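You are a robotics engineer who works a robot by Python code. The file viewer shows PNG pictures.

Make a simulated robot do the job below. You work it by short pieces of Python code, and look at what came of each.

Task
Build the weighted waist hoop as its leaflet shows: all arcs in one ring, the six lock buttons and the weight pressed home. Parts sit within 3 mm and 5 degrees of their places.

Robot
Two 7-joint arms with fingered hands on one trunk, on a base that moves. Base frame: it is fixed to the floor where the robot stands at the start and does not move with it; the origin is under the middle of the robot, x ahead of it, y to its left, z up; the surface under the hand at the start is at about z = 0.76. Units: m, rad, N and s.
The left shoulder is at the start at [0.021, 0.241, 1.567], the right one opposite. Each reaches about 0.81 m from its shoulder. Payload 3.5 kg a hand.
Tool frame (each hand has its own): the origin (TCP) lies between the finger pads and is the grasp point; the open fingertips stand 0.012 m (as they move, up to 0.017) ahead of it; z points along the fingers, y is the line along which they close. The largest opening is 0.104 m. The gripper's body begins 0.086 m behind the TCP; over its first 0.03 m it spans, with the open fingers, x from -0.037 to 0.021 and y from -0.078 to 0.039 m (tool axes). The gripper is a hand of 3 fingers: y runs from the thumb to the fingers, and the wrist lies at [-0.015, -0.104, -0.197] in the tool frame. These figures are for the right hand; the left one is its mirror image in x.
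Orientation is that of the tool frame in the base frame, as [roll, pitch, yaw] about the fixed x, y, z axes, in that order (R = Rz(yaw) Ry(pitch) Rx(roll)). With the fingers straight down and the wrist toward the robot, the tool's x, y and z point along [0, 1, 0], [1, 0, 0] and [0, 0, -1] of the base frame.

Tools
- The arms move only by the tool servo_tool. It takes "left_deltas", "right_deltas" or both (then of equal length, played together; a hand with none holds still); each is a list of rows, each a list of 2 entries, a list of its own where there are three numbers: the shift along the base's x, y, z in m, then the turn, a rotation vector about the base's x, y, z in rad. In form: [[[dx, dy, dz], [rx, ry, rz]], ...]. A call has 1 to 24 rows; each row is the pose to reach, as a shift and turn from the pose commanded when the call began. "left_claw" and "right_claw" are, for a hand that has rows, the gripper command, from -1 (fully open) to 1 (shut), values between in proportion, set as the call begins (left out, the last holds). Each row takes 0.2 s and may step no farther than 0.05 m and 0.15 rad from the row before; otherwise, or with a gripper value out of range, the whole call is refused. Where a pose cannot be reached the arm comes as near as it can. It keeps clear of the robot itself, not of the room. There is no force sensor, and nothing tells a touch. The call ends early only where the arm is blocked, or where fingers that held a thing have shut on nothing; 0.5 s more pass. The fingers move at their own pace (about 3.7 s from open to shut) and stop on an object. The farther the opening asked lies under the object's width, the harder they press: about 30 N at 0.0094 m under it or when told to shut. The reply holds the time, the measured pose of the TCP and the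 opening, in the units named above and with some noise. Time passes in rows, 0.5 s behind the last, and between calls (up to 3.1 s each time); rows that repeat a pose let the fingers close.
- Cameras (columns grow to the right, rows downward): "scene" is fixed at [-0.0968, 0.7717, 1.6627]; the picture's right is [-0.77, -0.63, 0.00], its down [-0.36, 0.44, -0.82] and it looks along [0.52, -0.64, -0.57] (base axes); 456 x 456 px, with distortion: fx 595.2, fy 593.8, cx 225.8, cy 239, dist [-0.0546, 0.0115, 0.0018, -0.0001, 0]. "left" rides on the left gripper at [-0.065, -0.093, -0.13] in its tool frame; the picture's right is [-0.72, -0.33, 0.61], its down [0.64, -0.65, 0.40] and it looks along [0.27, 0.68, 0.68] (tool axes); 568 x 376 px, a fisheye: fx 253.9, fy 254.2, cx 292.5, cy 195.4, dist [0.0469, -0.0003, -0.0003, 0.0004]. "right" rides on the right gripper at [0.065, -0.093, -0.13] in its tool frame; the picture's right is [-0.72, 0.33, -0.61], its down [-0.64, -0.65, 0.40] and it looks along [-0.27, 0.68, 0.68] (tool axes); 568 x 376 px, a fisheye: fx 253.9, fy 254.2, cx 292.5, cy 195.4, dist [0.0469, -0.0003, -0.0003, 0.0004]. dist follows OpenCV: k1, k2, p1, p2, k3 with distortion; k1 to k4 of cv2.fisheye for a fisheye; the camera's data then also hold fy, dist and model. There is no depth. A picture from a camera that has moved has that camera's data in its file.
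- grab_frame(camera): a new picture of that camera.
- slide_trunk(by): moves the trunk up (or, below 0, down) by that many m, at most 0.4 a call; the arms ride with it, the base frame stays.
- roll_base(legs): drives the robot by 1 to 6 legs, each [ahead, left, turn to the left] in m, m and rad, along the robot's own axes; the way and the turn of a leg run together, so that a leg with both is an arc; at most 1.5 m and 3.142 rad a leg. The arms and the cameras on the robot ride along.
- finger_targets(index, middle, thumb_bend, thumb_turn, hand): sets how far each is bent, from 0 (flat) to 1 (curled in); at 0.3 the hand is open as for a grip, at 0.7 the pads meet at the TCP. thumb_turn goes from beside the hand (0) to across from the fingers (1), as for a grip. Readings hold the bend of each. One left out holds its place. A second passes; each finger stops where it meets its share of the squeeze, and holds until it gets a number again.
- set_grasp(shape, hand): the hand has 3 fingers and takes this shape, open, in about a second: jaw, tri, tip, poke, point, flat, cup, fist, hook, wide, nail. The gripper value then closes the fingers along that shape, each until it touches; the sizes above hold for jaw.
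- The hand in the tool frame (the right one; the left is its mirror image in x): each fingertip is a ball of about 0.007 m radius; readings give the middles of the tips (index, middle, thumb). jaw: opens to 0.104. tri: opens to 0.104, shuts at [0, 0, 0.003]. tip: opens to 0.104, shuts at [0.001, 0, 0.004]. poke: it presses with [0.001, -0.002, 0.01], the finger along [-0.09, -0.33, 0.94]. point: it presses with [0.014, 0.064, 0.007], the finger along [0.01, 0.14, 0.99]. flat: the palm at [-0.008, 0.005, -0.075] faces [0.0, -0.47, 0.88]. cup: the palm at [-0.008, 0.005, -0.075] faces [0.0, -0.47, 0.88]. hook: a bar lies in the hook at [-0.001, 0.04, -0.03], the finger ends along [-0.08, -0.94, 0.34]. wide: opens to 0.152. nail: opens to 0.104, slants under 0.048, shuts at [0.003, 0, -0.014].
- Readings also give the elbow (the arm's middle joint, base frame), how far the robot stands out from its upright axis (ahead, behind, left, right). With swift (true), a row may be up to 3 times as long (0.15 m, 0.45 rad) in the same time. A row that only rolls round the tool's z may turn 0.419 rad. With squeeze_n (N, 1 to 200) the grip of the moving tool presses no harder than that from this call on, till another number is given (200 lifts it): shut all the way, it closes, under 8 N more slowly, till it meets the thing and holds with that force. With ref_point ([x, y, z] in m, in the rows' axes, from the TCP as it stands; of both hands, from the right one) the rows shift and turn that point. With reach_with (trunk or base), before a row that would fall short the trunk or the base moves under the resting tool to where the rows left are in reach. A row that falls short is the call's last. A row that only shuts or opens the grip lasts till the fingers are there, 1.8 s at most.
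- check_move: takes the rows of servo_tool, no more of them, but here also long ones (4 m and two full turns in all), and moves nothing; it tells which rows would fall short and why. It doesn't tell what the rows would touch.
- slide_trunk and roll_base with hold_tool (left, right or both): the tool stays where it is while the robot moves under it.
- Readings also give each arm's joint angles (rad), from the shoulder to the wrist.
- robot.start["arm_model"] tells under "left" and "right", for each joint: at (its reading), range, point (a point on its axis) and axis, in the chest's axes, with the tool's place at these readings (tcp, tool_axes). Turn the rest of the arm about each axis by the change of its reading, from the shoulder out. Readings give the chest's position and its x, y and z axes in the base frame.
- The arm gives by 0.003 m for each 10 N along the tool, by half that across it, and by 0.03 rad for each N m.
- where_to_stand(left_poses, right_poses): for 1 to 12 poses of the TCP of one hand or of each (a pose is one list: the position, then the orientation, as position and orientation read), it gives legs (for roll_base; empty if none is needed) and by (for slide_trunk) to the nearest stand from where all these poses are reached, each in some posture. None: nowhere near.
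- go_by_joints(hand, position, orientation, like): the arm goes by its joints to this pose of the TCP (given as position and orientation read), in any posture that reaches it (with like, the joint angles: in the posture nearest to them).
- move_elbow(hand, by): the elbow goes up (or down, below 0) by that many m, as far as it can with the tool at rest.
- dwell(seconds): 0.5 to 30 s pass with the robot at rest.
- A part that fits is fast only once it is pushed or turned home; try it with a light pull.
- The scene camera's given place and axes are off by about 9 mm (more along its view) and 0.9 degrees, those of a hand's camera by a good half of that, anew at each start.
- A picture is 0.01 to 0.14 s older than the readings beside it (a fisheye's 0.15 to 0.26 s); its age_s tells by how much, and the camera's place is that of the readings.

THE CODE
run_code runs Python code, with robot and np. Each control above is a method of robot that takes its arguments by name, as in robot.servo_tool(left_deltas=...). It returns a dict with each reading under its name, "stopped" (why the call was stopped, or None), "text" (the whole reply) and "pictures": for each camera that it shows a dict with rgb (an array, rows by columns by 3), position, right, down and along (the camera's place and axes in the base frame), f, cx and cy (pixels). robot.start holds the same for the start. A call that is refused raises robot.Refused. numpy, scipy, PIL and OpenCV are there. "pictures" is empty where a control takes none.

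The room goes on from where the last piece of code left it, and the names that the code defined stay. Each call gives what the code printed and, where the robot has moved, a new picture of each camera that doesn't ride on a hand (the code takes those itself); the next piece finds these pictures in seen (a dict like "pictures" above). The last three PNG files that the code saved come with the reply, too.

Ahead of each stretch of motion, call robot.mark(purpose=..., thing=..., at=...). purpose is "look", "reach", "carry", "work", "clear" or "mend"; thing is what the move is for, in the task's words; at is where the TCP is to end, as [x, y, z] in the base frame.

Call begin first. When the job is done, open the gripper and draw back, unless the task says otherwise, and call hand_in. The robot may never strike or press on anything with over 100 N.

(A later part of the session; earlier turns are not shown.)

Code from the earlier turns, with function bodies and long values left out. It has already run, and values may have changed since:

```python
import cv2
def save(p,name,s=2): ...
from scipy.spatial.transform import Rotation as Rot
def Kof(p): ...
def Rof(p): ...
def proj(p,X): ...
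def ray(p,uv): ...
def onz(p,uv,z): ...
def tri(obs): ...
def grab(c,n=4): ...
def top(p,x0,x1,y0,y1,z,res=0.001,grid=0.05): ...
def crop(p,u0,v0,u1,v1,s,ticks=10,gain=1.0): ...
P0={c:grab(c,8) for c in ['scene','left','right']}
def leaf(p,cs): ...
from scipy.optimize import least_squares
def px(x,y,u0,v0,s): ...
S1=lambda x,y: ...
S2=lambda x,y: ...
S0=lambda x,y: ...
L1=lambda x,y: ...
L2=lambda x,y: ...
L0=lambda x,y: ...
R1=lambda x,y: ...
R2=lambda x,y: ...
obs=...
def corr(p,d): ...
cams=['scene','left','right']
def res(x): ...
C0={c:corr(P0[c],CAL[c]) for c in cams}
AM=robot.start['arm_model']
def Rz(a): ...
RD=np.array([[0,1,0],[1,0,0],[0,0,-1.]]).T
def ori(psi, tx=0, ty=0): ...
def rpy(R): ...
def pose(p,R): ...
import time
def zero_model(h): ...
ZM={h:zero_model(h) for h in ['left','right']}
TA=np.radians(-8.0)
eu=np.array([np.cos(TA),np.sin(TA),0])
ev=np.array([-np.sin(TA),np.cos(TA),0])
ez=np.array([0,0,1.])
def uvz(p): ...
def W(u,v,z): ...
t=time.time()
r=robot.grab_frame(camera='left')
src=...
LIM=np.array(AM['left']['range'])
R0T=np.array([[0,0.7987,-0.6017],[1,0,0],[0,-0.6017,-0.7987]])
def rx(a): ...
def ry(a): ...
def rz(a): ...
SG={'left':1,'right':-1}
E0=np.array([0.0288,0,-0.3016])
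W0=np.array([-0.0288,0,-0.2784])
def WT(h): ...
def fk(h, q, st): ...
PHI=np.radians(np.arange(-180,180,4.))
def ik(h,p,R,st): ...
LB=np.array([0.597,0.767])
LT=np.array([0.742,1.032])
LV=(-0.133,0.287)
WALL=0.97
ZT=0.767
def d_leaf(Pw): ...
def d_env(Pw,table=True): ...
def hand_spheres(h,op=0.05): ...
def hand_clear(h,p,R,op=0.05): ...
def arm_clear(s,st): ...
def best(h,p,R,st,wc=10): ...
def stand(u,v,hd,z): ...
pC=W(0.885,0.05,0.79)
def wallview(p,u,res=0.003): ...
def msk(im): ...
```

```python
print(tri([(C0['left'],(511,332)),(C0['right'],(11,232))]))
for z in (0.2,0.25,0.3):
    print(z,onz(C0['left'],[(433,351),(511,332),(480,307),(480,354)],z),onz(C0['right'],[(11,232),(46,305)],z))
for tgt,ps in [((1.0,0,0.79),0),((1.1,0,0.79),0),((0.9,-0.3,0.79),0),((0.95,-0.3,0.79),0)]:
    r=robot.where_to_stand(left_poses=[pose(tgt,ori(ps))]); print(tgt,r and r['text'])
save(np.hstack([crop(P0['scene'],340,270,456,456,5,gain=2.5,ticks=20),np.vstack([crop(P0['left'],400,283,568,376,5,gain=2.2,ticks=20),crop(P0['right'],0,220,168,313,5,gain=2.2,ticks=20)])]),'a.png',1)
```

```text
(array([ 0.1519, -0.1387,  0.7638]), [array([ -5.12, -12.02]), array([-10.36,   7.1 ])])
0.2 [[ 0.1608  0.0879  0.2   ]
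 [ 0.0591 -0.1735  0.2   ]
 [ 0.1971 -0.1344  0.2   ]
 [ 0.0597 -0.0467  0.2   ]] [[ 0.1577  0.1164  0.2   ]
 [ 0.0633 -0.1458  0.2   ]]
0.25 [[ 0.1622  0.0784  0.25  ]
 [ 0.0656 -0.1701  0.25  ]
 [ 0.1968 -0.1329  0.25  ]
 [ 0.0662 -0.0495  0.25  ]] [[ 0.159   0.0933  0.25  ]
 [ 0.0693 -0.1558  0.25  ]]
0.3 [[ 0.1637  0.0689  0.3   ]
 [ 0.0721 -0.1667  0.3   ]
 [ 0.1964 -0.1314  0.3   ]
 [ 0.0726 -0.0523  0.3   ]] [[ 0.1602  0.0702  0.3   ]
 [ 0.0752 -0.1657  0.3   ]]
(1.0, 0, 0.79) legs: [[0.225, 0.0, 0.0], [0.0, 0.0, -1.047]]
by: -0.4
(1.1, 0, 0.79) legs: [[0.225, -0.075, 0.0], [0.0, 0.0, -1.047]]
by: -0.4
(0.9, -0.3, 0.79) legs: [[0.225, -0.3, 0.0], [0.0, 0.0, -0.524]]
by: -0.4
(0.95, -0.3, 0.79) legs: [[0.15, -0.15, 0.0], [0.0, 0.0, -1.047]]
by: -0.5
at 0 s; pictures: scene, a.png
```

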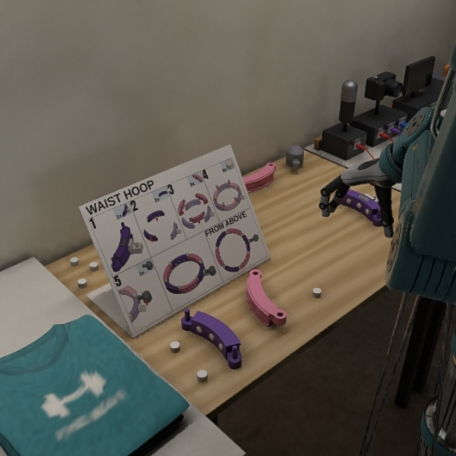

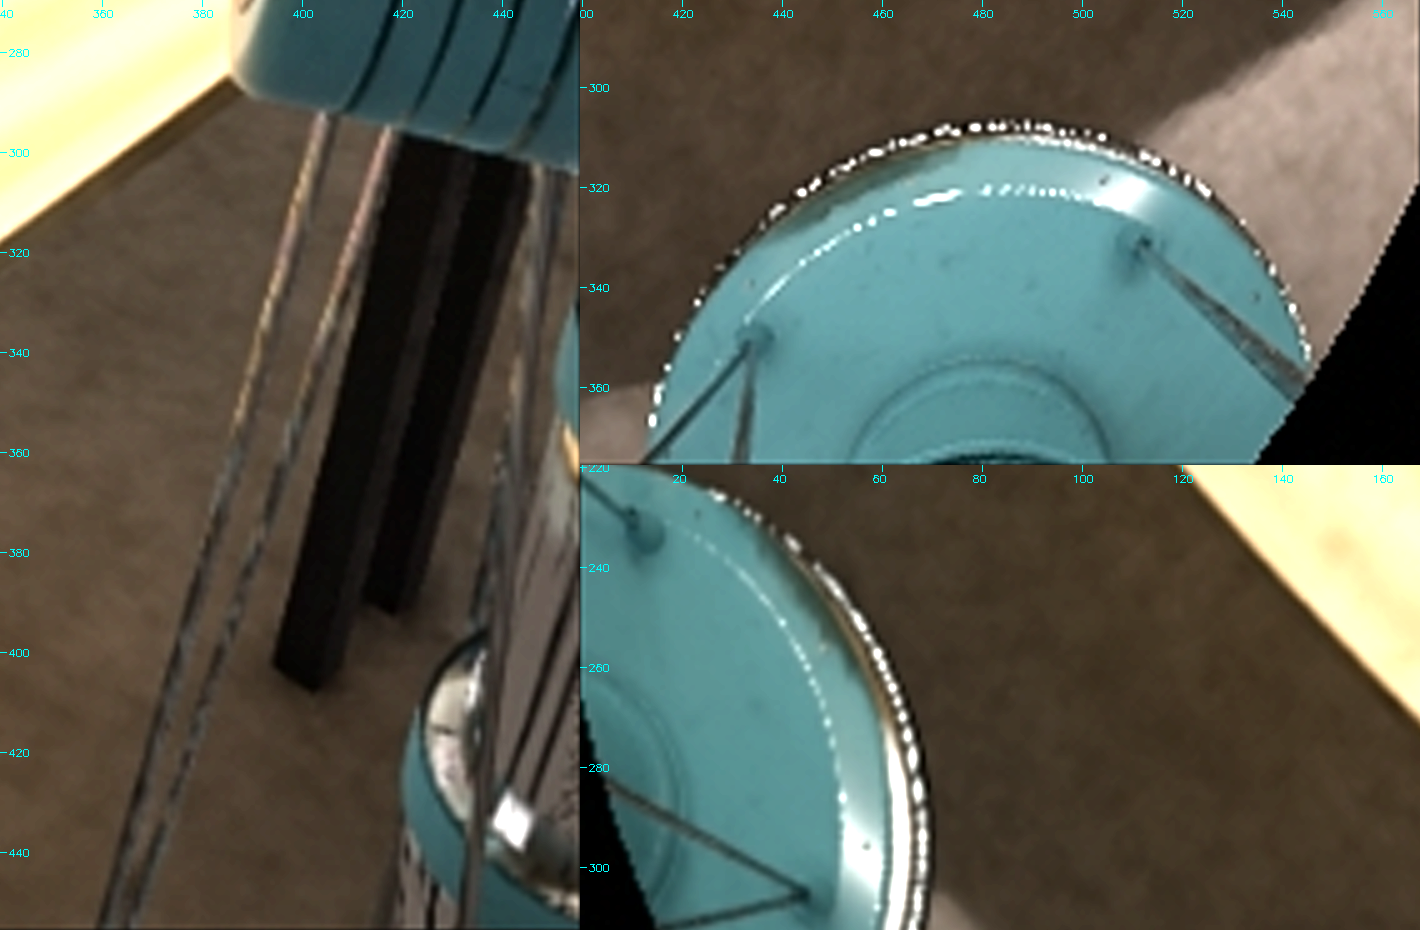

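```python
WALL=0.965
def hand_clear(h,p,R,op=0.05):
    c,r=hand_spheres(h,op); Pw=p+c@R.T
    return min((d_leaf(Pw)-r).min(),(WALL-uvz(Pw)[:,0]-r).min()+0.04)
O=np.array([0.545,-0.415,0.79])
def ringp(t,r=0.15,z=0.79): return np.array([O[0]+r*np.cos(np.radians(t)),O[1]+r*np.sin(np.radians(t)),z])
ops={'C tx10':(pC,ori(-8,10)),'C tx15':(pC,ori(-8,15)),'C 10,20':(pC,ori(-8,10,20)),'C 10,-20':(pC,ori(-8,10,-20)),'C 10,40':(pC,ori(-8,10,40)),
'B -98':([.49,.088,.79],ori(-98)),'B 82':([.49,.088,.79],ori(82)),
'k1 58':([.485,-.047,.79],ori(58)),'k1 -122':([.485,-.047,.79],ori(-122)),
'k2':([.858,-.276,.79],ori(-12)),'k3':([.81,-.478,.79],ori(-8)),
'r14':(ringp(14.5),ori(14.5)),'r14 -165':(ringp(14.5),ori(-165.5)),'r134 -45':(ringp(134.5),ori(-45.5)),'r134 134':(ringp(134.5),ori(134.5)),
'r-45':(ringp(-45.5),ori(-45.5)),'r-45 134':(ringp(-45.5),ori(134.5)),'r74':(ringp(74.5),ori(74.5)),'r74 -105':(ringp(74.5),ori(-105.5)),'r194 14':(ringp(194.5),ori(14.5)),'r194 -165':(ringp(194.5),ori(-165.5)),
'b4 -98':([.929,.114,.775],ori(-98)),'b4 -70':([.929,.114,.775],ori(-70)),'b6 -98':([.8475,.156,.775],ori(-98)),'b6 -120':([.8475,.156,.775],ori(-120)),'b3 -98':([.446,.188,.775],ori(-98)),'b3 0':([.446,.188,.775],ori(0)),
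'w':([.82,-.69,.8],ori(-30))}
vs=np.arange(-0.44,0.1,0.06)
for z in (1.2,1.3):
    print('z',z,vs)
    for k,(p,R) in ops.items():
        print('%-10s'%k,' '.join('%5.2f'%best('left',np.array(p),R,stand(0.19,v,-80,z))[0] for v in vs))
```

```text
z 1.2 [-0.44 -0.38 -0.32 -0.26 -0.2  -0.14 -0.08 -0.02  0.04  0.1 ]
C tx10     -1.00 -1.00 -0.02  0.07  0.11  0.14  0.16  0.17  0.17  0.16
C tx15     -1.00 -1.00  0.04  0.20  0.25  0.28  0.30  0.31  0.31  0.30
C 10,20    -0.33 -0.05  0.06  0.09  0.11  0.13  0.13  0.13  0.12  0.08
C 10,-20   -1.00 -1.00 -1.00 -0.20 -0.20  0.05  0.08  0.09  0.09  0.09
C 10,40    -0.05  0.04  0.04  0.02  0.04  0.05  0.05 -0.05 -0.03 -0.07
B -98      -1.00 -1.00  0.13  0.39  0.53  0.60  0.51  0.32  0.16  0.04
B 82        0.43  0.56  0.60  0.39  0.22  0.07 -1.00 -1.00 -1.00  0.02
k1 58       0.60  0.39  0.21  0.07 -1.00 -1.00 -1.00  0.01  0.13  0.29
k1 -122     0.34  0.55  0.66  0.68  0.47  0.30  0.17  0.07  0.03  0.05
k2          0.09  0.08  0.06  0.03 -0.02 -0.07 -0.11 -0.13 -0.17 -0.20
k3          0.66  0.66  0.66  0.61  0.49  0.57  0.63  0.55 -1.00 -1.00
r14         0.29  0.25  0.25  0.31  0.40  0.42  0.42  0.46  0.56  0.60
r14 -165    0.77  0.77  0.75  0.59  0.36  0.37  0.36  0.38  0.04 -1.00
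r134 -45    0.27  0.11 -1.00 -1.00 -1.00 -1.00  0.08  0.23  0.41  0.50
r134 134    0.08  0.05  0.07  0.15  0.27  0.42  0.51  0.57  0.66  0.63
r-45        0.28  0.27  0.32  0.41  0.53  0.54  0.54  0.66  0.67 -1.00
r-45 134    0.57  0.61  0.55  0.53  0.47 -1.00 -1.00 -1.00 -1.00 -1.00
r74        -0.12 -0.12 -0.12 -0.12 -0.12 -0.12 -0.12 -0.12 -0.12 -0.12
r74 -105   -0.03 -0.03 -0.03 -0.03 -0.03 -0.03 -0.03 -0.03 -0.03 -0.03
r194 14    -1.00  0.03  0.14  0.29  0.35  0.36  0.39  0.40  0.32 -1.00
r194 -165   0.07  0.08  0.14  0.25  0.40  0.56  0.57  0.60  0.78  0.10
b4 -98     -1.00 -1.00 -1.00 -1.00 -1.00 -1.00 -1.00 -1.00 -1.00 -0.04
b4 -70     -1.00 -1.00 -1.00 -1.00 -1.00 -1.00 -1.00 -1.00  0.08  0.23
b6 -98     -1.00 -1.00 -1.00 -1.00 -1.00 -1.00 -1.00 -0.19  0.23  0.39
b6 -120    -1.00 -1.00 -1.00 -1.00 -1.00 -1.00 -1.00 -1.00  0.01  0.29
b3 -98     -1.00 -1.00 -1.00 -1.00  0.17  0.35  0.48  0.58  0.43  0.26
b3 0       -1.00 -1.00  0.18  0.23  0.19  0.23  0.24  0.22  0.17  0.11
w           0.31  0.31  0.31  0.31  0.19 -1.00 -1.00 -1.00 -1.00 -1.00
z 1.3 [-0.44 -0.38 -0.32 -0.26 -0.2  -0.14 -0.08 -0.02  0.04  0.1 ]
C tx10     -1.00 -1.00 -1.00  0.00  0.09  0.13  0.14  0.15  0.15  0.15
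C tx15     -1.00 -1.00 -1.00  0.11  0.22  0.27  0.28  0.29  0.29  0.28
C 10,20    -1.00 -1.00 -0.01  0.06  0.10  0.11  0.12  0.12  0.11  0.09
C 10,-20   -1.00 -1.00 -1.00 -1.00 -0.19 -0.00  0.05  0.07  0.08  0.08
C 10,40    -1.00 -0.27 -0.12 -0.04  0.01  0.02  0.01 -0.02 -0.09 -0.21
B -98      -1.00 -1.00 -1.00  0.35  0.45  0.55  0.64  0.64  0.50  0.40
B 82        0.46  0.54  0.62  0.70  0.55  0.43  0.35  0.31  0.32  0.38
k1 58       0.64  0.68  0.54  0.42  0.34  0.31  0.32  0.37  0.47  0.48
k1 -122    -1.00  0.46  0.56  0.66  0.73  0.62  0.51  0.43  0.39  0.41
k2         -0.00  0.01 -0.00 -0.03 -0.06 -0.11 -0.12 -0.14 -0.19 -0.28
k3          0.66  0.66  0.66  0.66  0.66  0.66  0.44 -1.00 -1.00 -1.00
r14         0.40  0.47  0.55  0.60  0.55  0.52  0.53  0.61  0.59 -1.00
r14 -165    0.71  0.77  0.76  0.65  0.55  0.45  0.38 -1.00 -1.00 -1.00
r134 -45    0.46  0.46  0.37  0.32  0.31  0.35  0.44  0.56  0.61  0.62
r134 134    0.43  0.41  0.43  0.49  0.59  0.74  0.79  0.81  0.72 -1.00
r-45        0.46  0.60  0.64  0.72  0.85  0.85  0.83  0.65 -1.00 -1.00
r-45 134    0.81  0.76  0.68  0.39 -1.00 -1.00 -1.00 -1.00 -1.00 -1.00
r74        -0.12 -0.12 -0.12 -0.12 -0.12 -0.12 -0.12 -0.12 -0.12 -0.12
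r74 -105   -0.03 -0.03 -0.03 -0.03 -0.03 -0.03 -0.03 -0.03 -0.03 -0.03
r194 14     0.28  0.31  0.29  0.35  0.39  0.41  0.45  0.40 -1.00 -1.00
r194 -165   0.42  0.43  0.49  0.58  0.72  0.82  0.84  0.78  0.24 -1.00
b4 -98     -1.00 -1.00 -1.00 -1.00 -1.00 -1.00 -1.00 -1.00 -1.00 -1.00
b4 -70     -1.00 -1.00 -1.00 -1.00 -1.00 -1.00 -1.00 -1.00 -1.00 -1.00
b6 -98     -1.00 -1.00 -1.00 -1.00 -1.00 -1.00 -1.00 -1.00 -1.00  0.29
b6 -120    -1.00 -1.00 -1.00 -1.00 -1.00 -1.00 -1.00 -1.00 -1.00 -1.00
b3 -98     -1.00 -1.00 -1.00 -1.00 -1.00  0.38  0.48  0.57  0.66  0.60
b3 0       -1.00 -1.00 -1.00  0.30  0.40  0.35  0.33  0.30  0.30  0.30
w           0.31  0.31  0.31 -1.00 -1.00 -1.00 -1.00 -1.00 -1.00 -1.00
at 0 s; pictures: none, as the robot has not moved
```

```python
from scipy.spatial.transform import Slerp
def jac(h,q,st):
    p,R=fk(h,q,st)[:2]; J=np.zeros((6,7))
    for i in range(7):
        d=np.zeros(7); d[i]=1e-5; p2,R2_=fk(h,q+d,st)[:2]
        J[:3,i]=(p2-p)/1e-5; J[3:,i]=Rot.from_matrix(R2_@R.T).as_rotvec()/1e-5
    return p,R,J
def dik(h,q,p,R,st):
    q=np.array(q,float)
    for it in range(8):
        p0,R0,J=jac(h,q,st); e=np.r_[p-p0,Rot.from_matrix(R@R0.T).as_rotvec()]
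        if np.abs(e).max()<1e-4: break
        q+=J.T@np.linalg.solve(J@J.T+1e-5*np.eye(6),e)
    return q
def clr(h,q,st):
    p,R,S,E,Wp=fk(h,q,st); return arm_clear(dict(E=E[None],S=S,W=Wp),st)[0],hand_clear(h,p,R),E
def sim(h,q,st,way,n=12,show=4):
    # way: list of (x,y,z,psi,tx,ty)
    way=np.array(way,float)
    for a,b in zip(way[:-1],way[1:]):
        for i in range(1,n+1):
            w=a+(b-a)*i/n; q=dik(h,q,w[:3],ori(*w[3:]),st)
            if i%show==0:
                ca,ch,E=clr(h,q,st); print(w.round(2),q.round(2),'mg %.2f arm %.3f hand %.3f'%(np.minimum(q-LIM[:,0],LIM[:,1]-q).min(),ca,ch),E.round(2))
    return q
def cur_w(h,q,st):
    p,R=fk(h,q,st)[:2]; return list(p)+[np.degrees(np.arctan2(R[1,1],R[0,1])),0,0]
q=np.array(robot.start['left_joint angles'])
for sb in [(0.10,-0.06,np.radians(-30))]:
    st=sb+(1.5675,)
    q1=sim('left',q,st,[cur_w('left',q,st),(.49,.088,1.17,-98,0,0)])
    st=sb+(1.2975,)
    q1=sim('left',q1,st,[cur_w('left',q1,st),(.49,.088,.8,-98,0,0),(.49,.088,.9,-98,0,0)],show=12)
    st=stand(.19,-.14,-80,1.2975); print(cur_w('left',q1,st))
    q1=sim('left',q1,st,[cur_w('left',q1,st),(.69,-.377,.85,14.5,0,0),(.69,-.377,.8,14.5,0,0),(.72,-.35,.95,0,0,0),(*W(.87,-.25,1.0),-8,15,0),(*W(.87,.05,1.0),-8,15,0),(*W(.885,.05,.8),-8,15,0)],show=6)
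```

```text
[  0.38  -0.13   1.12 -52.68   0.     0.  ] [ 0.12  0.6  -1.06  2.18 -0.07 -1.23  0.83] mg 0.34 arm 0.090 hand 0.314 [0.35 0.24 1.31]
[  0.43  -0.02   1.14 -75.34   0.     0.  ] [ 0.25  1.18 -1.07  2.27  0.46 -0.69  0.45] mg 0.25 arm 0.214 hand 0.306 [0.41 0.35 1.44]
[  0.49   0.09   1.17 -98.     0.     0.  ] [ 0.54  1.53 -1.28  2.06  1.84 -0.49 -1.08] mg 0.46 arm 0.348 hand 0.300 [0.41 0.38 1.54]
[  0.49   0.09   0.8  -98.     0.     0.  ] [ 0.42  1.29 -1.32  1.76  1.95 -0.39 -1.35] mg 0.76 arm 0.130 hand 0.117 [0.42 0.36 1.2 ]
[  0.49   0.09   0.9  -98.     0.     0.  ] [ 0.55  1.53 -1.28  2.06  1.84 -0.48 -1.08] mg 0.46 arm 0.204 hand 0.165 [0.41 0.38 1.27]
[np.float64(0.5327283026173397), np.float64(-0.36870521081025276), np.float64(0.900000065142029), np.float64(-147.9999997173288), 0, 0]
[  0.61  -0.37   0.88 -66.75   0.     0.  ] [ 0.55  1.54 -1.51  2.21 -0.03 -0.81  1.78] mg 0.30 arm 0.089 hand 0.085 [ 0.71 -0.11  1.27]
[ 0.69 -0.38  0.85 14.5   0.    0.  ] [ 0.63  1.22 -1.33  1.87  0.62 -1.57  2.51] mg 0.44 arm 0.082 hand 0.109 [ 0.69 -0.18  1.2 ]
[ 0.69 -0.38  0.82 14.5   0.    0.  ] [ 0.6   1.17 -1.35  1.79  0.59 -1.52  2.52] mg 0.48 arm 0.071 hand 0.110 [ 0.69 -0.18  1.18]
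[ 0.69 -0.38  0.8  14.5   0.    0.  ] [ 0.58  1.12 -1.36  1.7   0.56 -1.47  2.53] mg 0.47 arm 0.061 hand 0.112 [ 0.68 -0.19  1.17]
[ 0.7  -0.36  0.88  7.25  0.    0.  ] [ 0.63  1.35 -1.34  1.98  0.59 -1.49  2.42] mg 0.51 arm 0.089 hand 0.089 [ 0.7  -0.15  1.23]
[ 0.72 -0.35  0.95  0.    0.    0.  ] [ 0.69  1.59 -1.28  2.18  0.66 -1.46  2.25] mg 0.33 arm 0.129 hand 0.071 [ 0.71 -0.11  1.29]
[ 0.77 -0.36  0.98 -4.    7.5   0.  ] [ 0.75  1.7  -1.22  1.98  0.91 -1.21  1.88] mg 0.53 arm 0.135 hand 0.091 [ 0.71 -0.09  1.31]
[ 0.83 -0.37  1.   -8.   15.    0.  ] [ 0.8   1.68 -1.15  1.68  1.21 -1.13  1.42] mg 0.83 arm 0.095 hand 0.054 [ 0.71 -0.09  1.31]
[ 0.85 -0.22  1.   -8.   15.    0.  ] [ 0.75  2.07 -1.46  1.81  1.36 -0.71  1.27] mg 0.50 arm 0.095 hand 0.054 [ 0.67 -0.02  1.39]
[ 0.87 -0.07  1.   -8.   15.    0.  ] [ 0.89  2.28 -1.82  1.68  1.72 -0.47  0.68] mg 0.29 arm 0.095 hand 0.054 [0.63 0.04 1.4 ]
[ 0.88 -0.07  0.9  -8.   15.    0.  ] [ 0.97  2.   -2.12  1.49  1.65 -0.23  0.82] mg 0.45 arm 0.071 hand 0.046 [ 0.67 -0.    1.34]
[ 0.88 -0.07  0.8  -8.   15.    0.  ] [ 1.8   1.81 -3.04  1.15  1.98 -0.11  0.52] mg -0.48 arm 0.026 hand 0.039 [ 0.69 -0.03  1.25]
at 0 s; pictures: none, as the robot has not moved
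```

```python
ST=dict(robot.start); LOG=[]; VIEWS=[]
def upd(r,quiet=False):
    global ST
    ST=dict(ST); ST.update({k:v for k,v in r.items() if k!='pictures'}); LOG.append(ST)
    if not quiet:
        print('stopped',r['stopped'],'t',r['t'],'pos',r['left_position'],'rpy',r['left_orientation'],'w',r['left_width'])
        print(' q',r['left_joint angles'],'E',r['left_elbow'],'chest',r['chest position'],'hd %.1f'%np.degrees(cst()[2]))
        ex=[l for l in r['text'].split('\n') if not any(l.startswith(k+':') for k in r)]
        if ex: print(ex)
    return r
def cst(): c=ST['chest position']; a=ST['chest axes'][0]; return (c[0],c[1],np.arctan2(a[1],a[0]),c[2])
def leg_to(x,y,hd):
    s=cst(); th=np.radians(hd)-s[2]; d=(rz(-s[2])@np.array([x-s[0],y-s[1],0]))[:2]
    if abs(th)>1e-4: d=np.linalg.solve(np.array([[np.sin(th),np.cos(th)-1],[1-np.cos(th),np.sin(th)]])/th,d)
    return [float(d[0]),float(d[1]),float(th)]
def ride(x,y,hd,dz=0):
    s=cst(); return [float(a) for a in rz(np.radians(hd)-s[2])@(np.array(ST['left_position'])-[s[0],s[1],0])+[x,y,dz]]
def snap(tag,c='left',n=5):
    p=grab(c,n); p['tag']=tag; p['cam']=c; p['st']=ST; VIEWS.append(p); print('view',len(VIEWS)-1,tag,c); return p
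for c in cams:
    P0[c].update(tag='start',cam=c,st=ST); VIEWS.append(P0[c])
ps=[robot.grab_frame(camera='left')['pictures']['left'] for i in range(5)]
print(np.array([np.r_[p['position'],p['along'],p['right']] for p in ps]),np.std([p['rgb'].astype(float) for p in ps],0).mean())
robot.mark(purpose='reach',thing='purple arc at the front left',at=[0.49,0.088,0.8])
upd(robot.roll_base(legs=[leg_to(0.10,-0.06,-30)]))
save(snap('base1'),'a.png',2); save(snap('base1','right'),'b.png',1.5)
```

```text
[[ 0.1868 -0.1046  1.2176  0.6846  0.2669 -0.6782 -0.3271 -0.719  -0.6132]
 [ 0.1868 -0.1046  1.2176  0.6846  0.2669 -0.6782 -0.3271 -0.719  -0.6132]
 [ 0.1868 -0.1046  1.2176  0.6846  0.2669 -0.6782 -0.3271 -0.719  -0.6132]
 [ 0.1868 -0.1046  1.2176  0.6846  0.2669 -0.6782 -0.3271 -0.719  -0.6132]
 [ 0.1868 -0.1046  1.2176  0.6846  0.2669 -0.6782 -0.3271 -0.719  -0.6132]] 1.793403051935762
stopped None t 2.2 pos [0.321, -0.235, 1.0875] rpy [3.141, 0.0, 1.046] w 0.1034
 q [0.093, 0.051, -1.136, 1.745, -0.48, -1.461, 1.136] E [0.2682, 0.1114, 1.2682] chest [0.0992, -0.061, 1.5665] hd -30.1
view 3 base1 left
view 4 base1 right
at 2 s; pictures: scene, a.png, b.png
```

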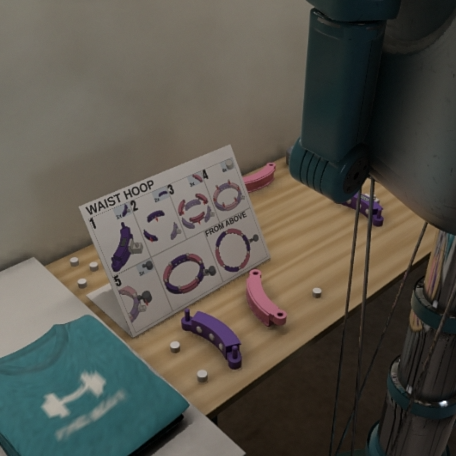

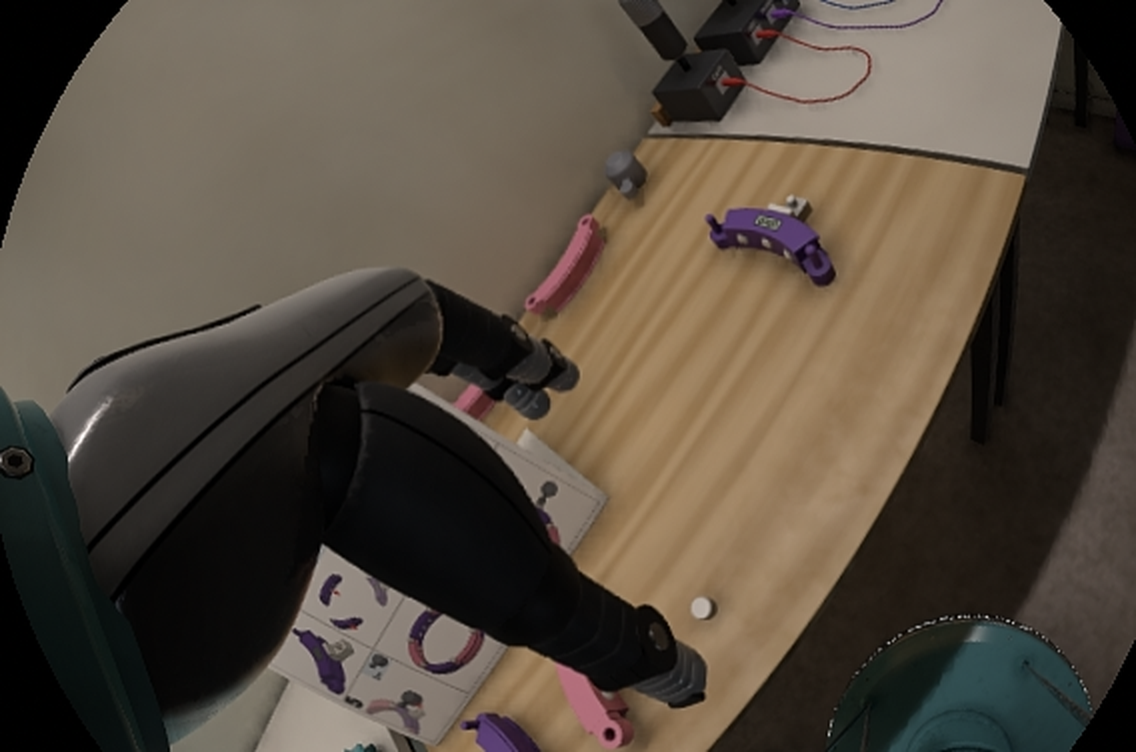

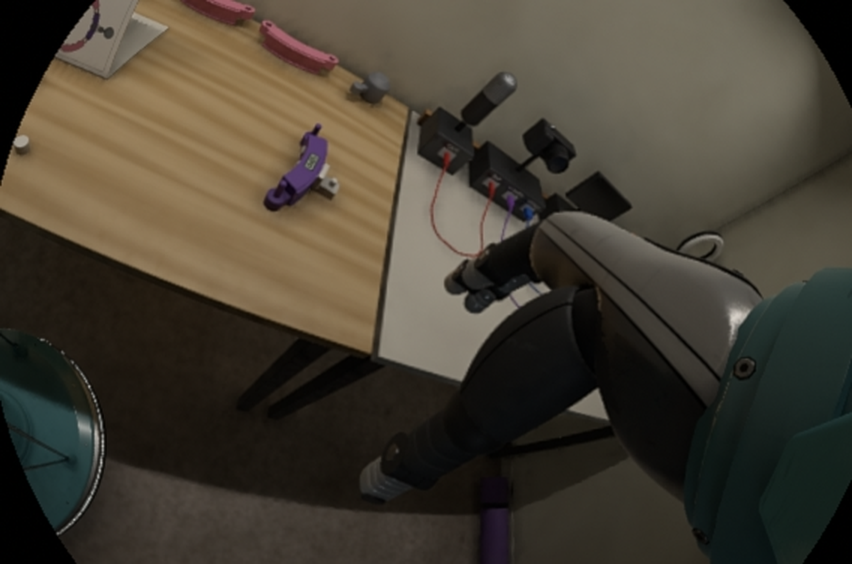

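```python
def meas(h='left'): return np.array(ST[h+'_position']),Rot.from_euler('xyz',ST[h+'_orientation']).as_matrix()
def to_w(p,R):
    a=Rot.from_matrix(RD.T@R).as_euler('ZYX',degrees=True); return np.r_[p,-a[0],a[2],a[1]]
CMD=to_w(*meas())
def resync():
    global CMD
    w=to_w(*meas()); w[3]+=360*np.round((CMD[3]-w[3])/360); CMD=w
def rows_for(way,vl=0.04,va=0.13,minrows=2,hold=0,smooth=0.0):
    way=np.array([CMD]+[np.array(w,float) for w in way])
    seg=np.array([max(np.linalg.norm(b[:3]-a[:3])/vl,np.radians(np.linalg.norm(b[3:]-a[3:]))/va,1e-6) for a,b in zip(way[:-1],way[1:])])
    s=np.r_[0,np.cumsum(seg)]; L=s[-1]
    n=max(minrows,int(np.ceil(L+1.0)))
    v=np.ones(n); 
    if n>2: v[0]=v[-1]=0.5
    ss=np.cumsum(v)/v.sum()*L
    f=lambda t:np.array([np.interp(t,s,way[:,k]) for k in range(6)])
    ws=[]
    for t in ss:
        h=min(smooth,t,L-t); ws.append(np.mean([f(t+d) for d in np.linspace(-h,h,7)],0))
    ws+= [ws[-1]]*hold
    return ws
def deltas(ws):
    R0=ori(*CMD[3:]); return [[[float(a) for a in w[:3]-CMD[:3]],[float(a) for a in Rot.from_matrix(ori(*w[3:])@R0.T).as_rotvec()]] for w in ws]
def claw(op): return float(np.clip(1-2*op/0.104,-1,1))
def chk(way,**k):
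    ws=rows_for(way,**k)
    if len(ws)>24: ws=[ws[int(round(i))] for i in np.linspace(0,len(ws)-1,24)]
    t=robot.check_move(left_deltas=deltas(ws))['text']; print(len(ws),t); return t
def go(way,op=None,sq=None,quiet=False,**k):
    global CMD
    ws=rows_for(way,**k); n=int(np.ceil(len(ws)/24)); m=int(np.ceil(len(ws)/n))
    for i in range(0,len(ws),m):
        kw={}
        if op is not None and i==0: kw['left_claw']=claw(op)
        if sq is not None: kw['squeeze_n']=sq
        r=robot.servo_tool(left_deltas=deltas(ws[i:i+m]),**kw); upd(r,quiet or i+m<len(ws)); CMD=ws[i:i+m][-1].copy()
        p,R=meas(); e=p-CMD[:3]; er=Rot.from_matrix(R@ori(*CMD[3:]).T).as_rotvec()
        if r['stopped'] or np.linalg.norm(e)>0.02:
            print('!!',r['text']); resync(); raise RuntimeError('short')
    print(' err mm',(e*1000).round(1),'deg',np.degrees(er).round(2),'rows',len(ws))
    return r
print(CMD)
t=chk([(.49,.088,1.17,-98,0,0)])
if 'short' not in t:
    go([(.49,.088,1.17,-98,0,0)],op=0.062)
    save(snap('aboveB'),'a.png',2)
```

```text
[  0.321   -0.235    1.0875 -30.0686  -0.034    0.    ]
11 every row is in reach
left fingertips at the last pose, as now bent (base frame): [[0.477, 0.032, 1.167], [0.494, 0.029, 1.166], [0.499, 0.147, 1.168]]
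stopped None t 5.0 pos [0.4913, 0.0899, 1.1704] rpy [3.141, -0.001, -0.138] w 0.0631
 q [0.48, 1.534, -1.213, 2.054, 1.852, -0.483, -1.093] E [0.4106, 0.3864, 1.5377] chest [0.0986, -0.0605, 1.5672] hd -30.1
 err mm [1.3 1.9 0.4] deg [-0.04 -0.05  0.09] rows 11
view 5 aboveB left
at 5 s; pictures: scene, a.png
```

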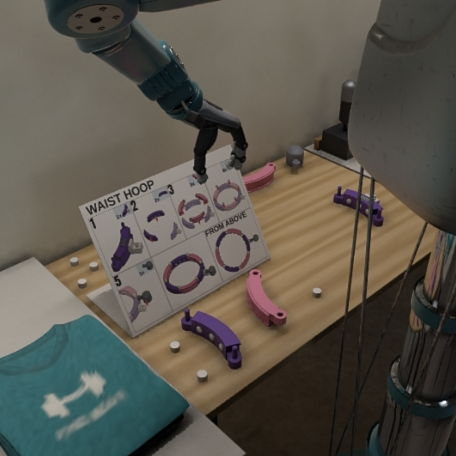

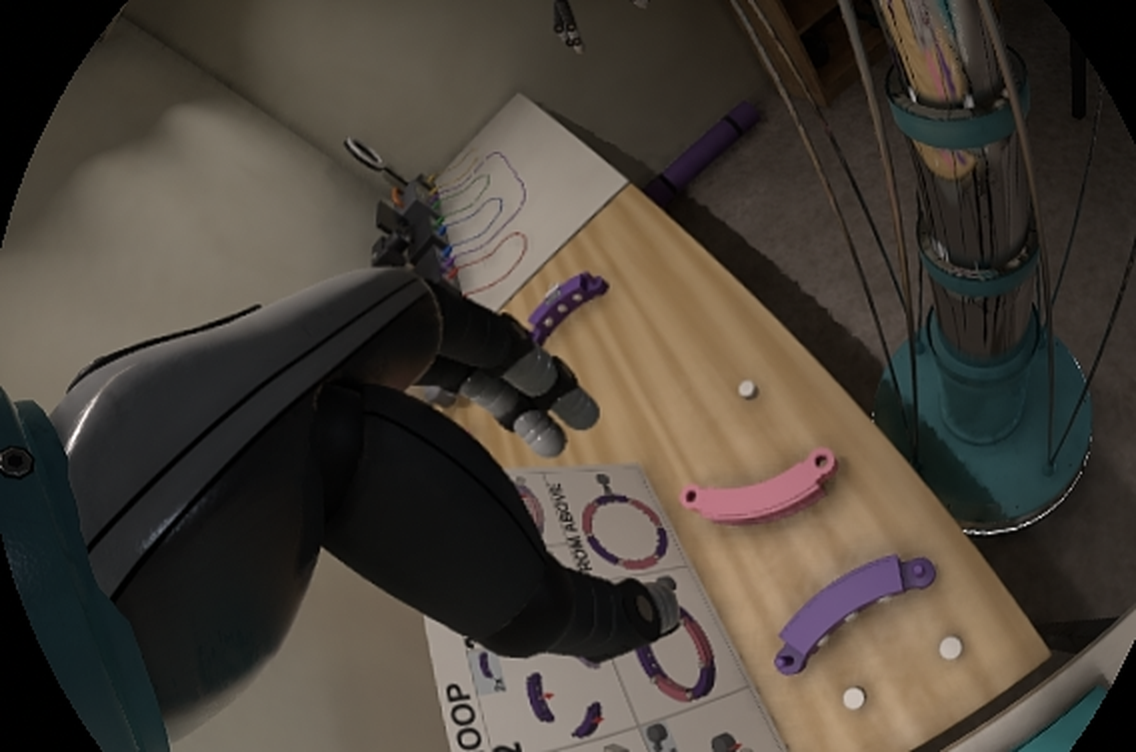

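```python
upd(robot.slide_trunk(by=-0.27)); CMD[2]-=0.27
print(ST['chest axes'],ST['right_position'],ST['left_fingertips'])
save(snap('aboveB2'),'a.png',2); snap('low','right');
```

```text
stopped None t 8.9 pos [0.4903, 0.089, 0.9009] rpy [-3.14, -0.001, -0.138] w 0.0631
 q [0.188, 1.593, -0.923, 2.117, 1.862, -0.414, -1.114] E [0.4238, 0.3803, 1.2824] chest [0.1195, -0.0713, 1.2976] hd -30.1
[[0.8629, -0.5011, -0.066], [0.5022, 0.8647, 0.0], [0.0571, -0.0331, 0.9978]] [0.1386, -0.5594, 0.7893] [[-0.0057, 0.0377, 0.0044], [0.0108, 0.0382, 0.0039], [-0.0004, -0.039, 0.0035]]
view 6 aboveB2 left
view 7 low right
at 9 s; pictures: scene, a.png
```

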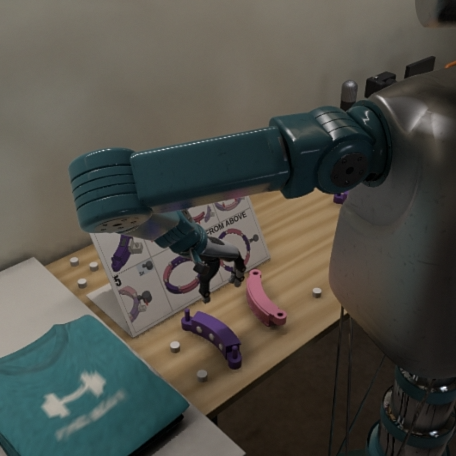

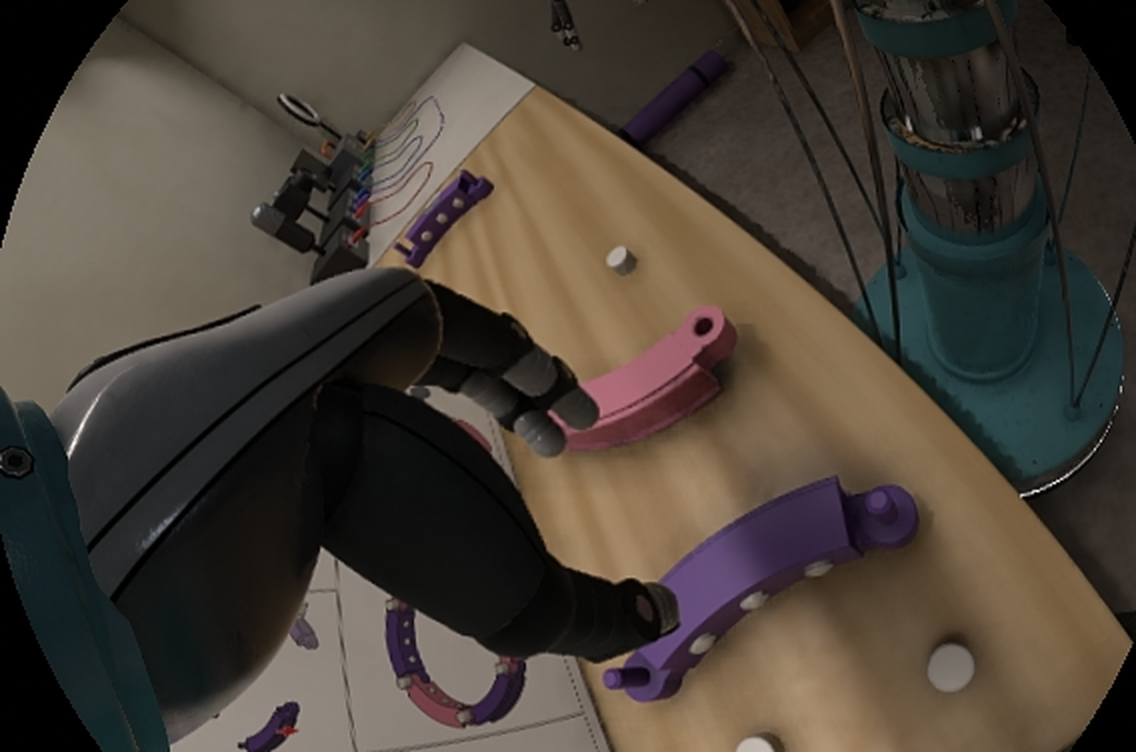

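```python
save(crop(VIEWS[6],290,225,500,376,7,gain=1.5),'a.png',1)
save(crop(VIEWS[5],330,180,500,365,6,gain=1.5),'b.png',1)
save(np.hstack([crop(VIEWS[3],290,65,430,155,6,gain=1.5),crop(VIEWS[4],165,40,275,130,6,gain=1.5)]),'c.png',1)
```

```text
at 9 s; pictures: a.png, b.png, c.png
```

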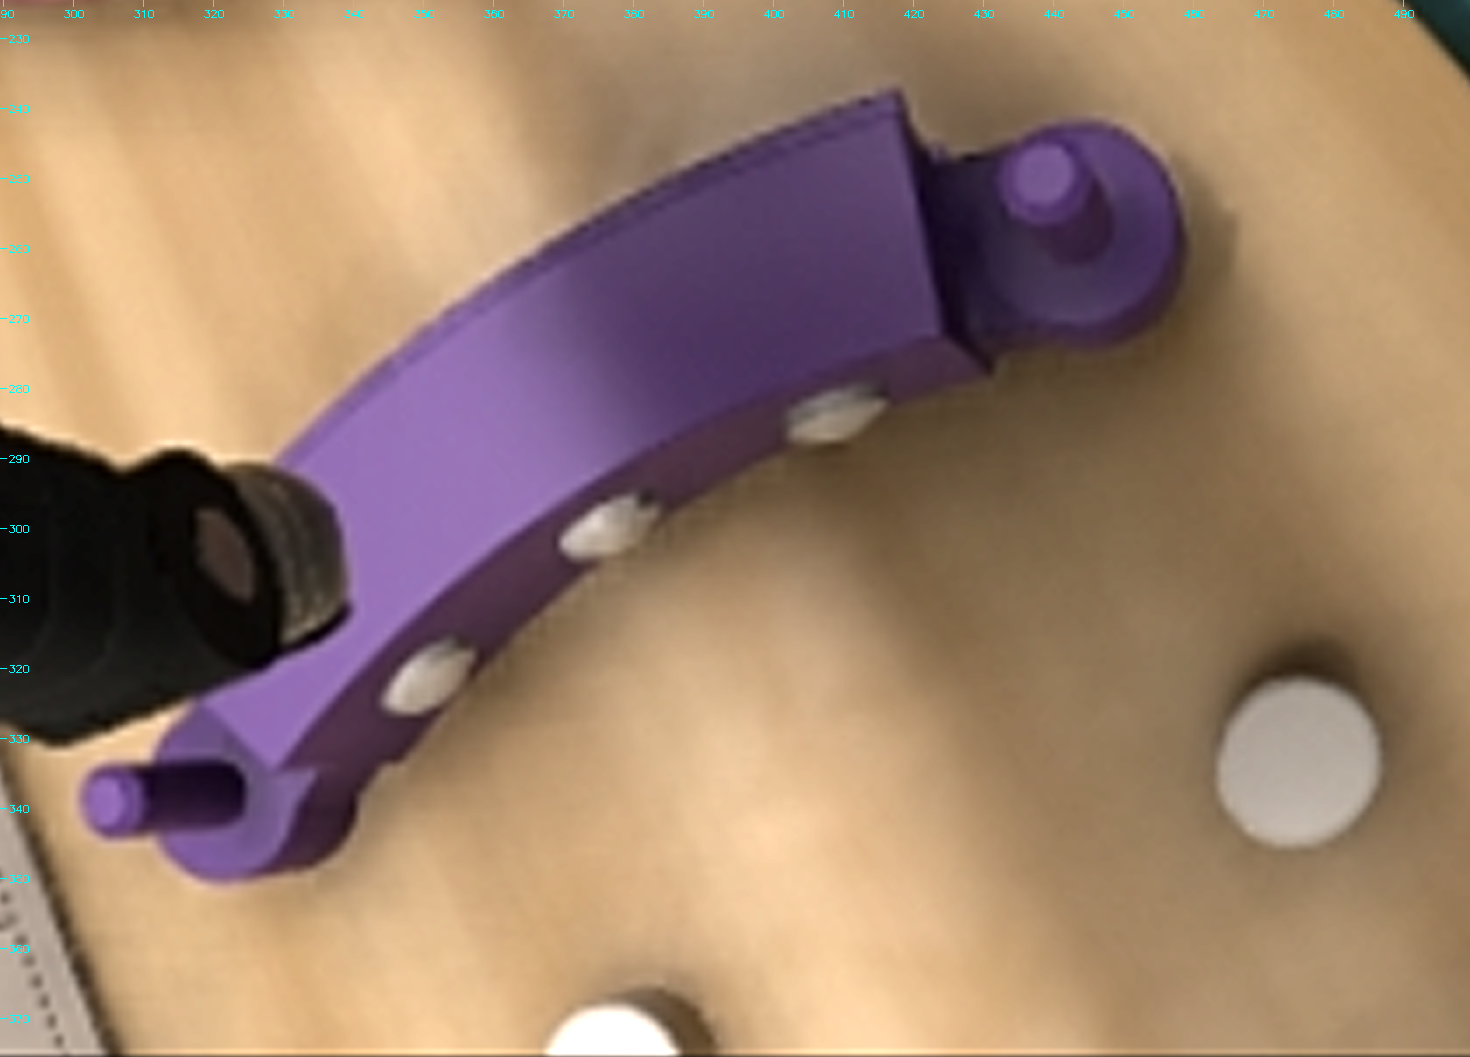

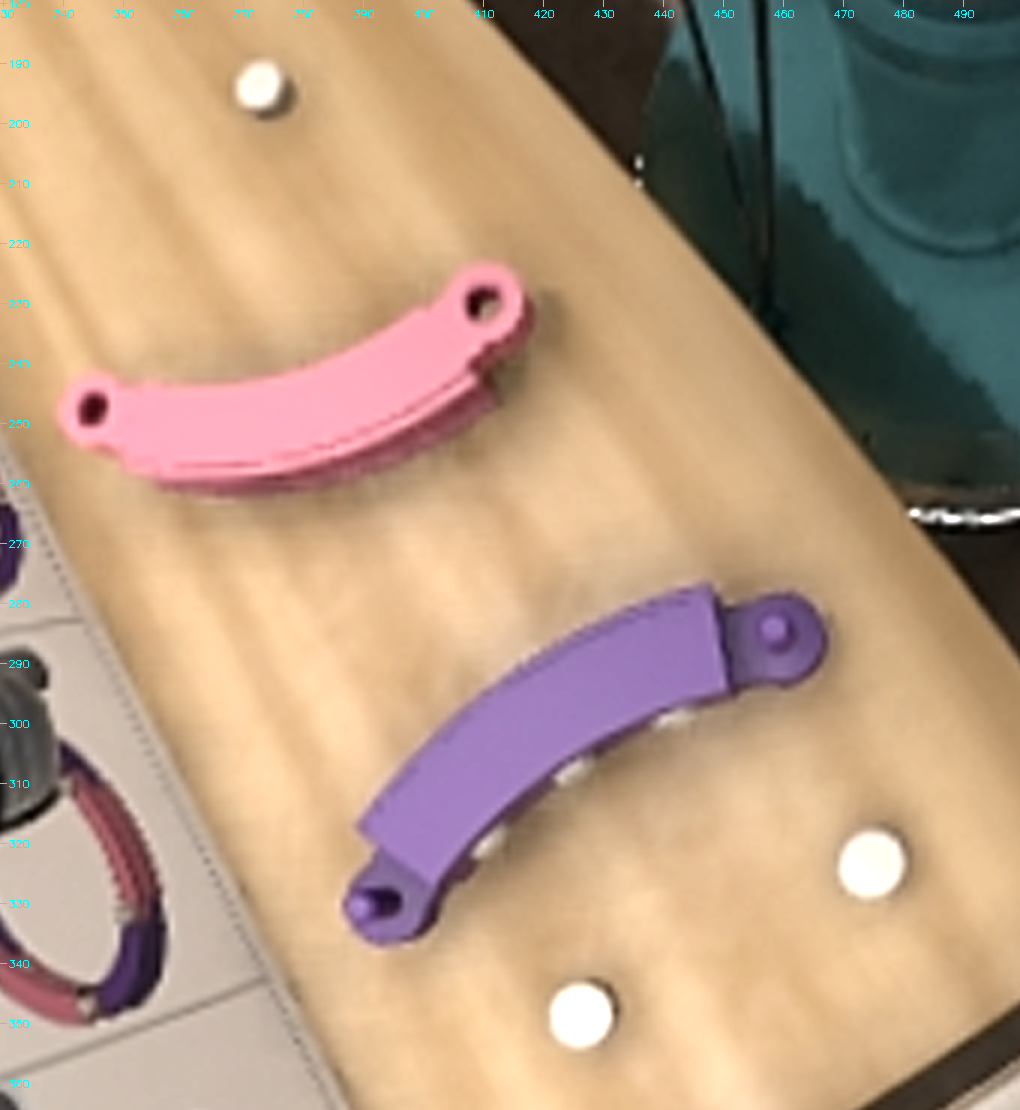

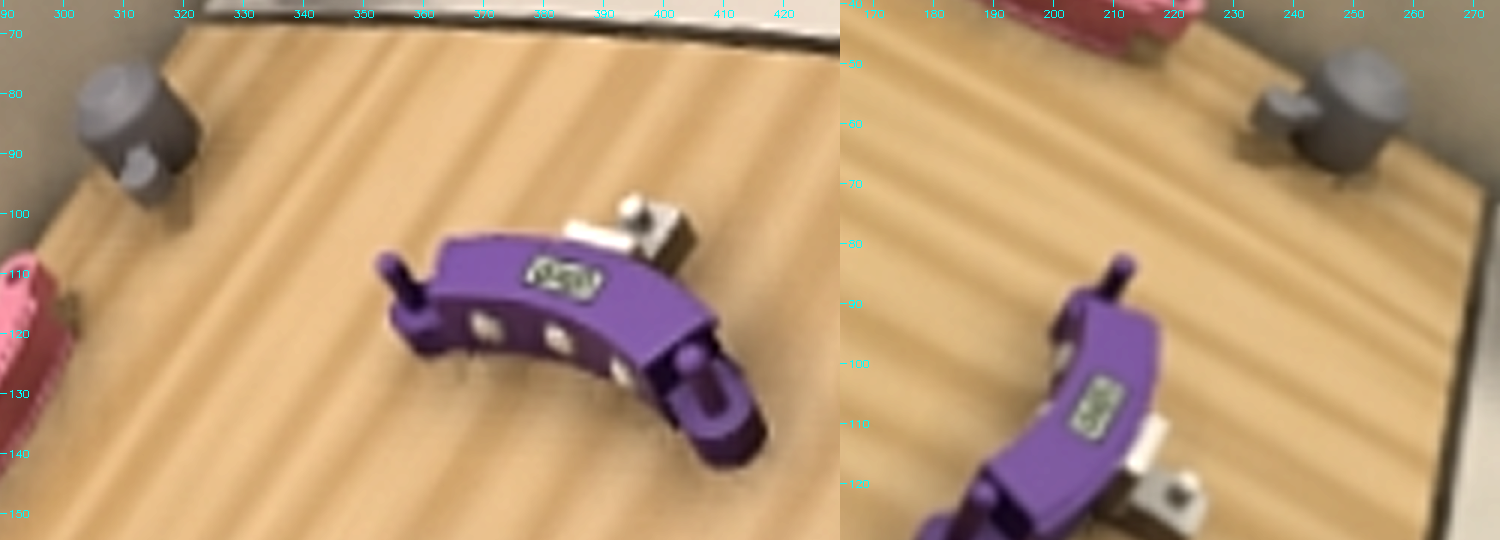

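```python
OBS={n:{cams.index(c):uv for c,uv in o.items()} for n,o in obs.items()}
def add(v,fn,**k):
    for n,xy in k.items(): OBS.setdefault(n,{})[v]=fn(*xy)
add(6,lambda x,y:px(x,y,290,225,7),Bnear=(1043,175),Bfar=(107,802),b3=(1298,762),Bc1=(943,333),Bc2=(893,108),Bc3=(270,765),Bc4=(203,707),Bf1=(994,372),Bf3=(401,761),Bl1=(900,88))
add(5,lambda x,y:px(x,y,330,180,6),Bnear=(775,627),Bfar=(358,907),b3=(871,863),b2=(581,1016),b1=(259,85),k1far=(93,408),k1near=(483,302),Bc1=(724,690),Bc3=(425,880),Bl1=(711,582))
add(3,lambda x,y:px(x,y,290,65,6),Afar=(389,263),Anear=(692,357),Adisp=(565,279),Apeg=(633,205),Wtop=(115,87),Wsock=(137,175))
add(4,lambda x,y:px(x-840,y,165,40,6),Afar=(1123,265),Anear=(985,492),Adisp=(1097,407),Apeg=(1189,485),Wtop=(1366,75),Wsock=(1278,103))
add(3,L0,b1=(702,607),k1near=(610,734))
add(6,L0,k1near=(704,325))
add(1,L2,Afar=(1136,192),Apeg=(1429,241),Wsock=(850,33))
add(0,S2,Wtop=(457,92),Wsock=(463,192))
add(0,S1,Bc1=(528,730),Bc3=(256,513),Bf1=(527,835),Bl1=(650,713))
del OBS['Adisp'][0]
def bundle_pts():
    names=[n for n in OBS if len(OBS[n])>1]; vi=sorted({v for n in names for v in OBS[n]})
    X0=np.array([tri([(VIEWS[v],uv) for v,uv in OBS[n].items()])[0] for n in names]); nv=len(vi)
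    def cs(x): return {v:corr(VIEWS[v],x[6*cams.index(VIEWS[v]['cam']):][:6]+x[18+6*i:][:6]) for i,v in enumerate(vi)}
    def res(x):
        r=[]; C=cs(x); X=x[18+6*nv:].reshape(-1,3)
        for v in vi:
            k=[i for i,n in enumerate(names) if v in OBS[n]]
            r+=list(((proj(C[v],X[k])-[OBS[names[i]][v] for i in k])/0.3).ravel())
        r+=list(x[:6]/np.array([.006,.006,.012,.01,.01,.01]))+list(x[6:18]/np.tile([.003,.003,.008,.006,.006,.006],2))+list(x[18:18+6*nv]/np.tile([.0004]*3+[.001]*3,nv))
        return np.array(r)
    s=least_squares(res,np.r_[np.zeros(18+6*nv),X0.ravel()],loss='soft_l1',x_scale=0.001)
    print(s.x[:18].reshape(3,6),np.sqrt(np.mean(s.fun**2)))
    return {c:s.x[6*i:6*i+6] for i,c in enumerate(cams)},dict(zip(names,s.x[18+6*nv:].reshape(-1,3))),cs(s.x)
CAL,XX,CV=bundle_pts()
for n in XX: print(n,XX[n])
for a,b in [('k1far','k1near'),('Bfar','Bnear'),('Afar','Anear'),('k3r','k3l'),('lBR','lBL')]: print(np.linalg.norm(XX[a]-XX[b]))
```

```text
[[-0.0016  0.0041 -0.0224 -0.0083 -0.0119 -0.0058]
 [ 0.001  -0.0001  0.0089 -0.0066 -0.0076  0.0009]
 [ 0.0036  0.0015 -0.0108  0.0022 -0.0009  0.0007]] 0.8578460600721289
k1far [ 0.5473 -0.0988  0.7969]
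k1near [ 0.4187 -0.0194  0.7966]
b1 [ 0.4155 -0.1646  0.7712]
b2 [0.549  0.1747 0.7709]
b3 [0.4516 0.1978 0.7704]
Bfar [0.5765 0.1063 0.8053]
Bnear [0.4259 0.1264 0.805 ]
lBR [ 0.5853 -0.2096  0.7587]
lBL [0.642  0.2085 0.7591]
lTR [ 0.7322 -0.23    1.0249]
lg1 [ 0.6074 -0.0517  0.7682]
lg2 [0.6284 0.0996 0.7688]
k3r [ 0.8401 -0.5574  0.7975]
k3l [ 0.8569 -0.4077  0.8002]
k2r [ 0.8838 -0.3533  0.8005]
Anear [ 0.4502 -0.5276  0.8065]
Adisp [ 0.5193 -0.5645  0.7982]
Bc1 [0.448  0.129  0.7959]
Bc3 [0.557  0.1126 0.794 ]
Bf1 [0.4476 0.1295 0.7583]
Bl1 [0.43   0.1007 0.7922]
Afar [ 0.5975 -0.5617  0.8063]
Apeg [ 0.5094 -0.6097  0.7888]
Wtop [ 0.8267 -0.6694  0.8161]
Wsock [ 0.7935 -0.626   0.7944]
0.15116734876322788
0.1519516311236026
0.15122539801861076
0.15064416680769388
0.42184204025341787
at 9 s; pictures: none, as the robot has not moved
```

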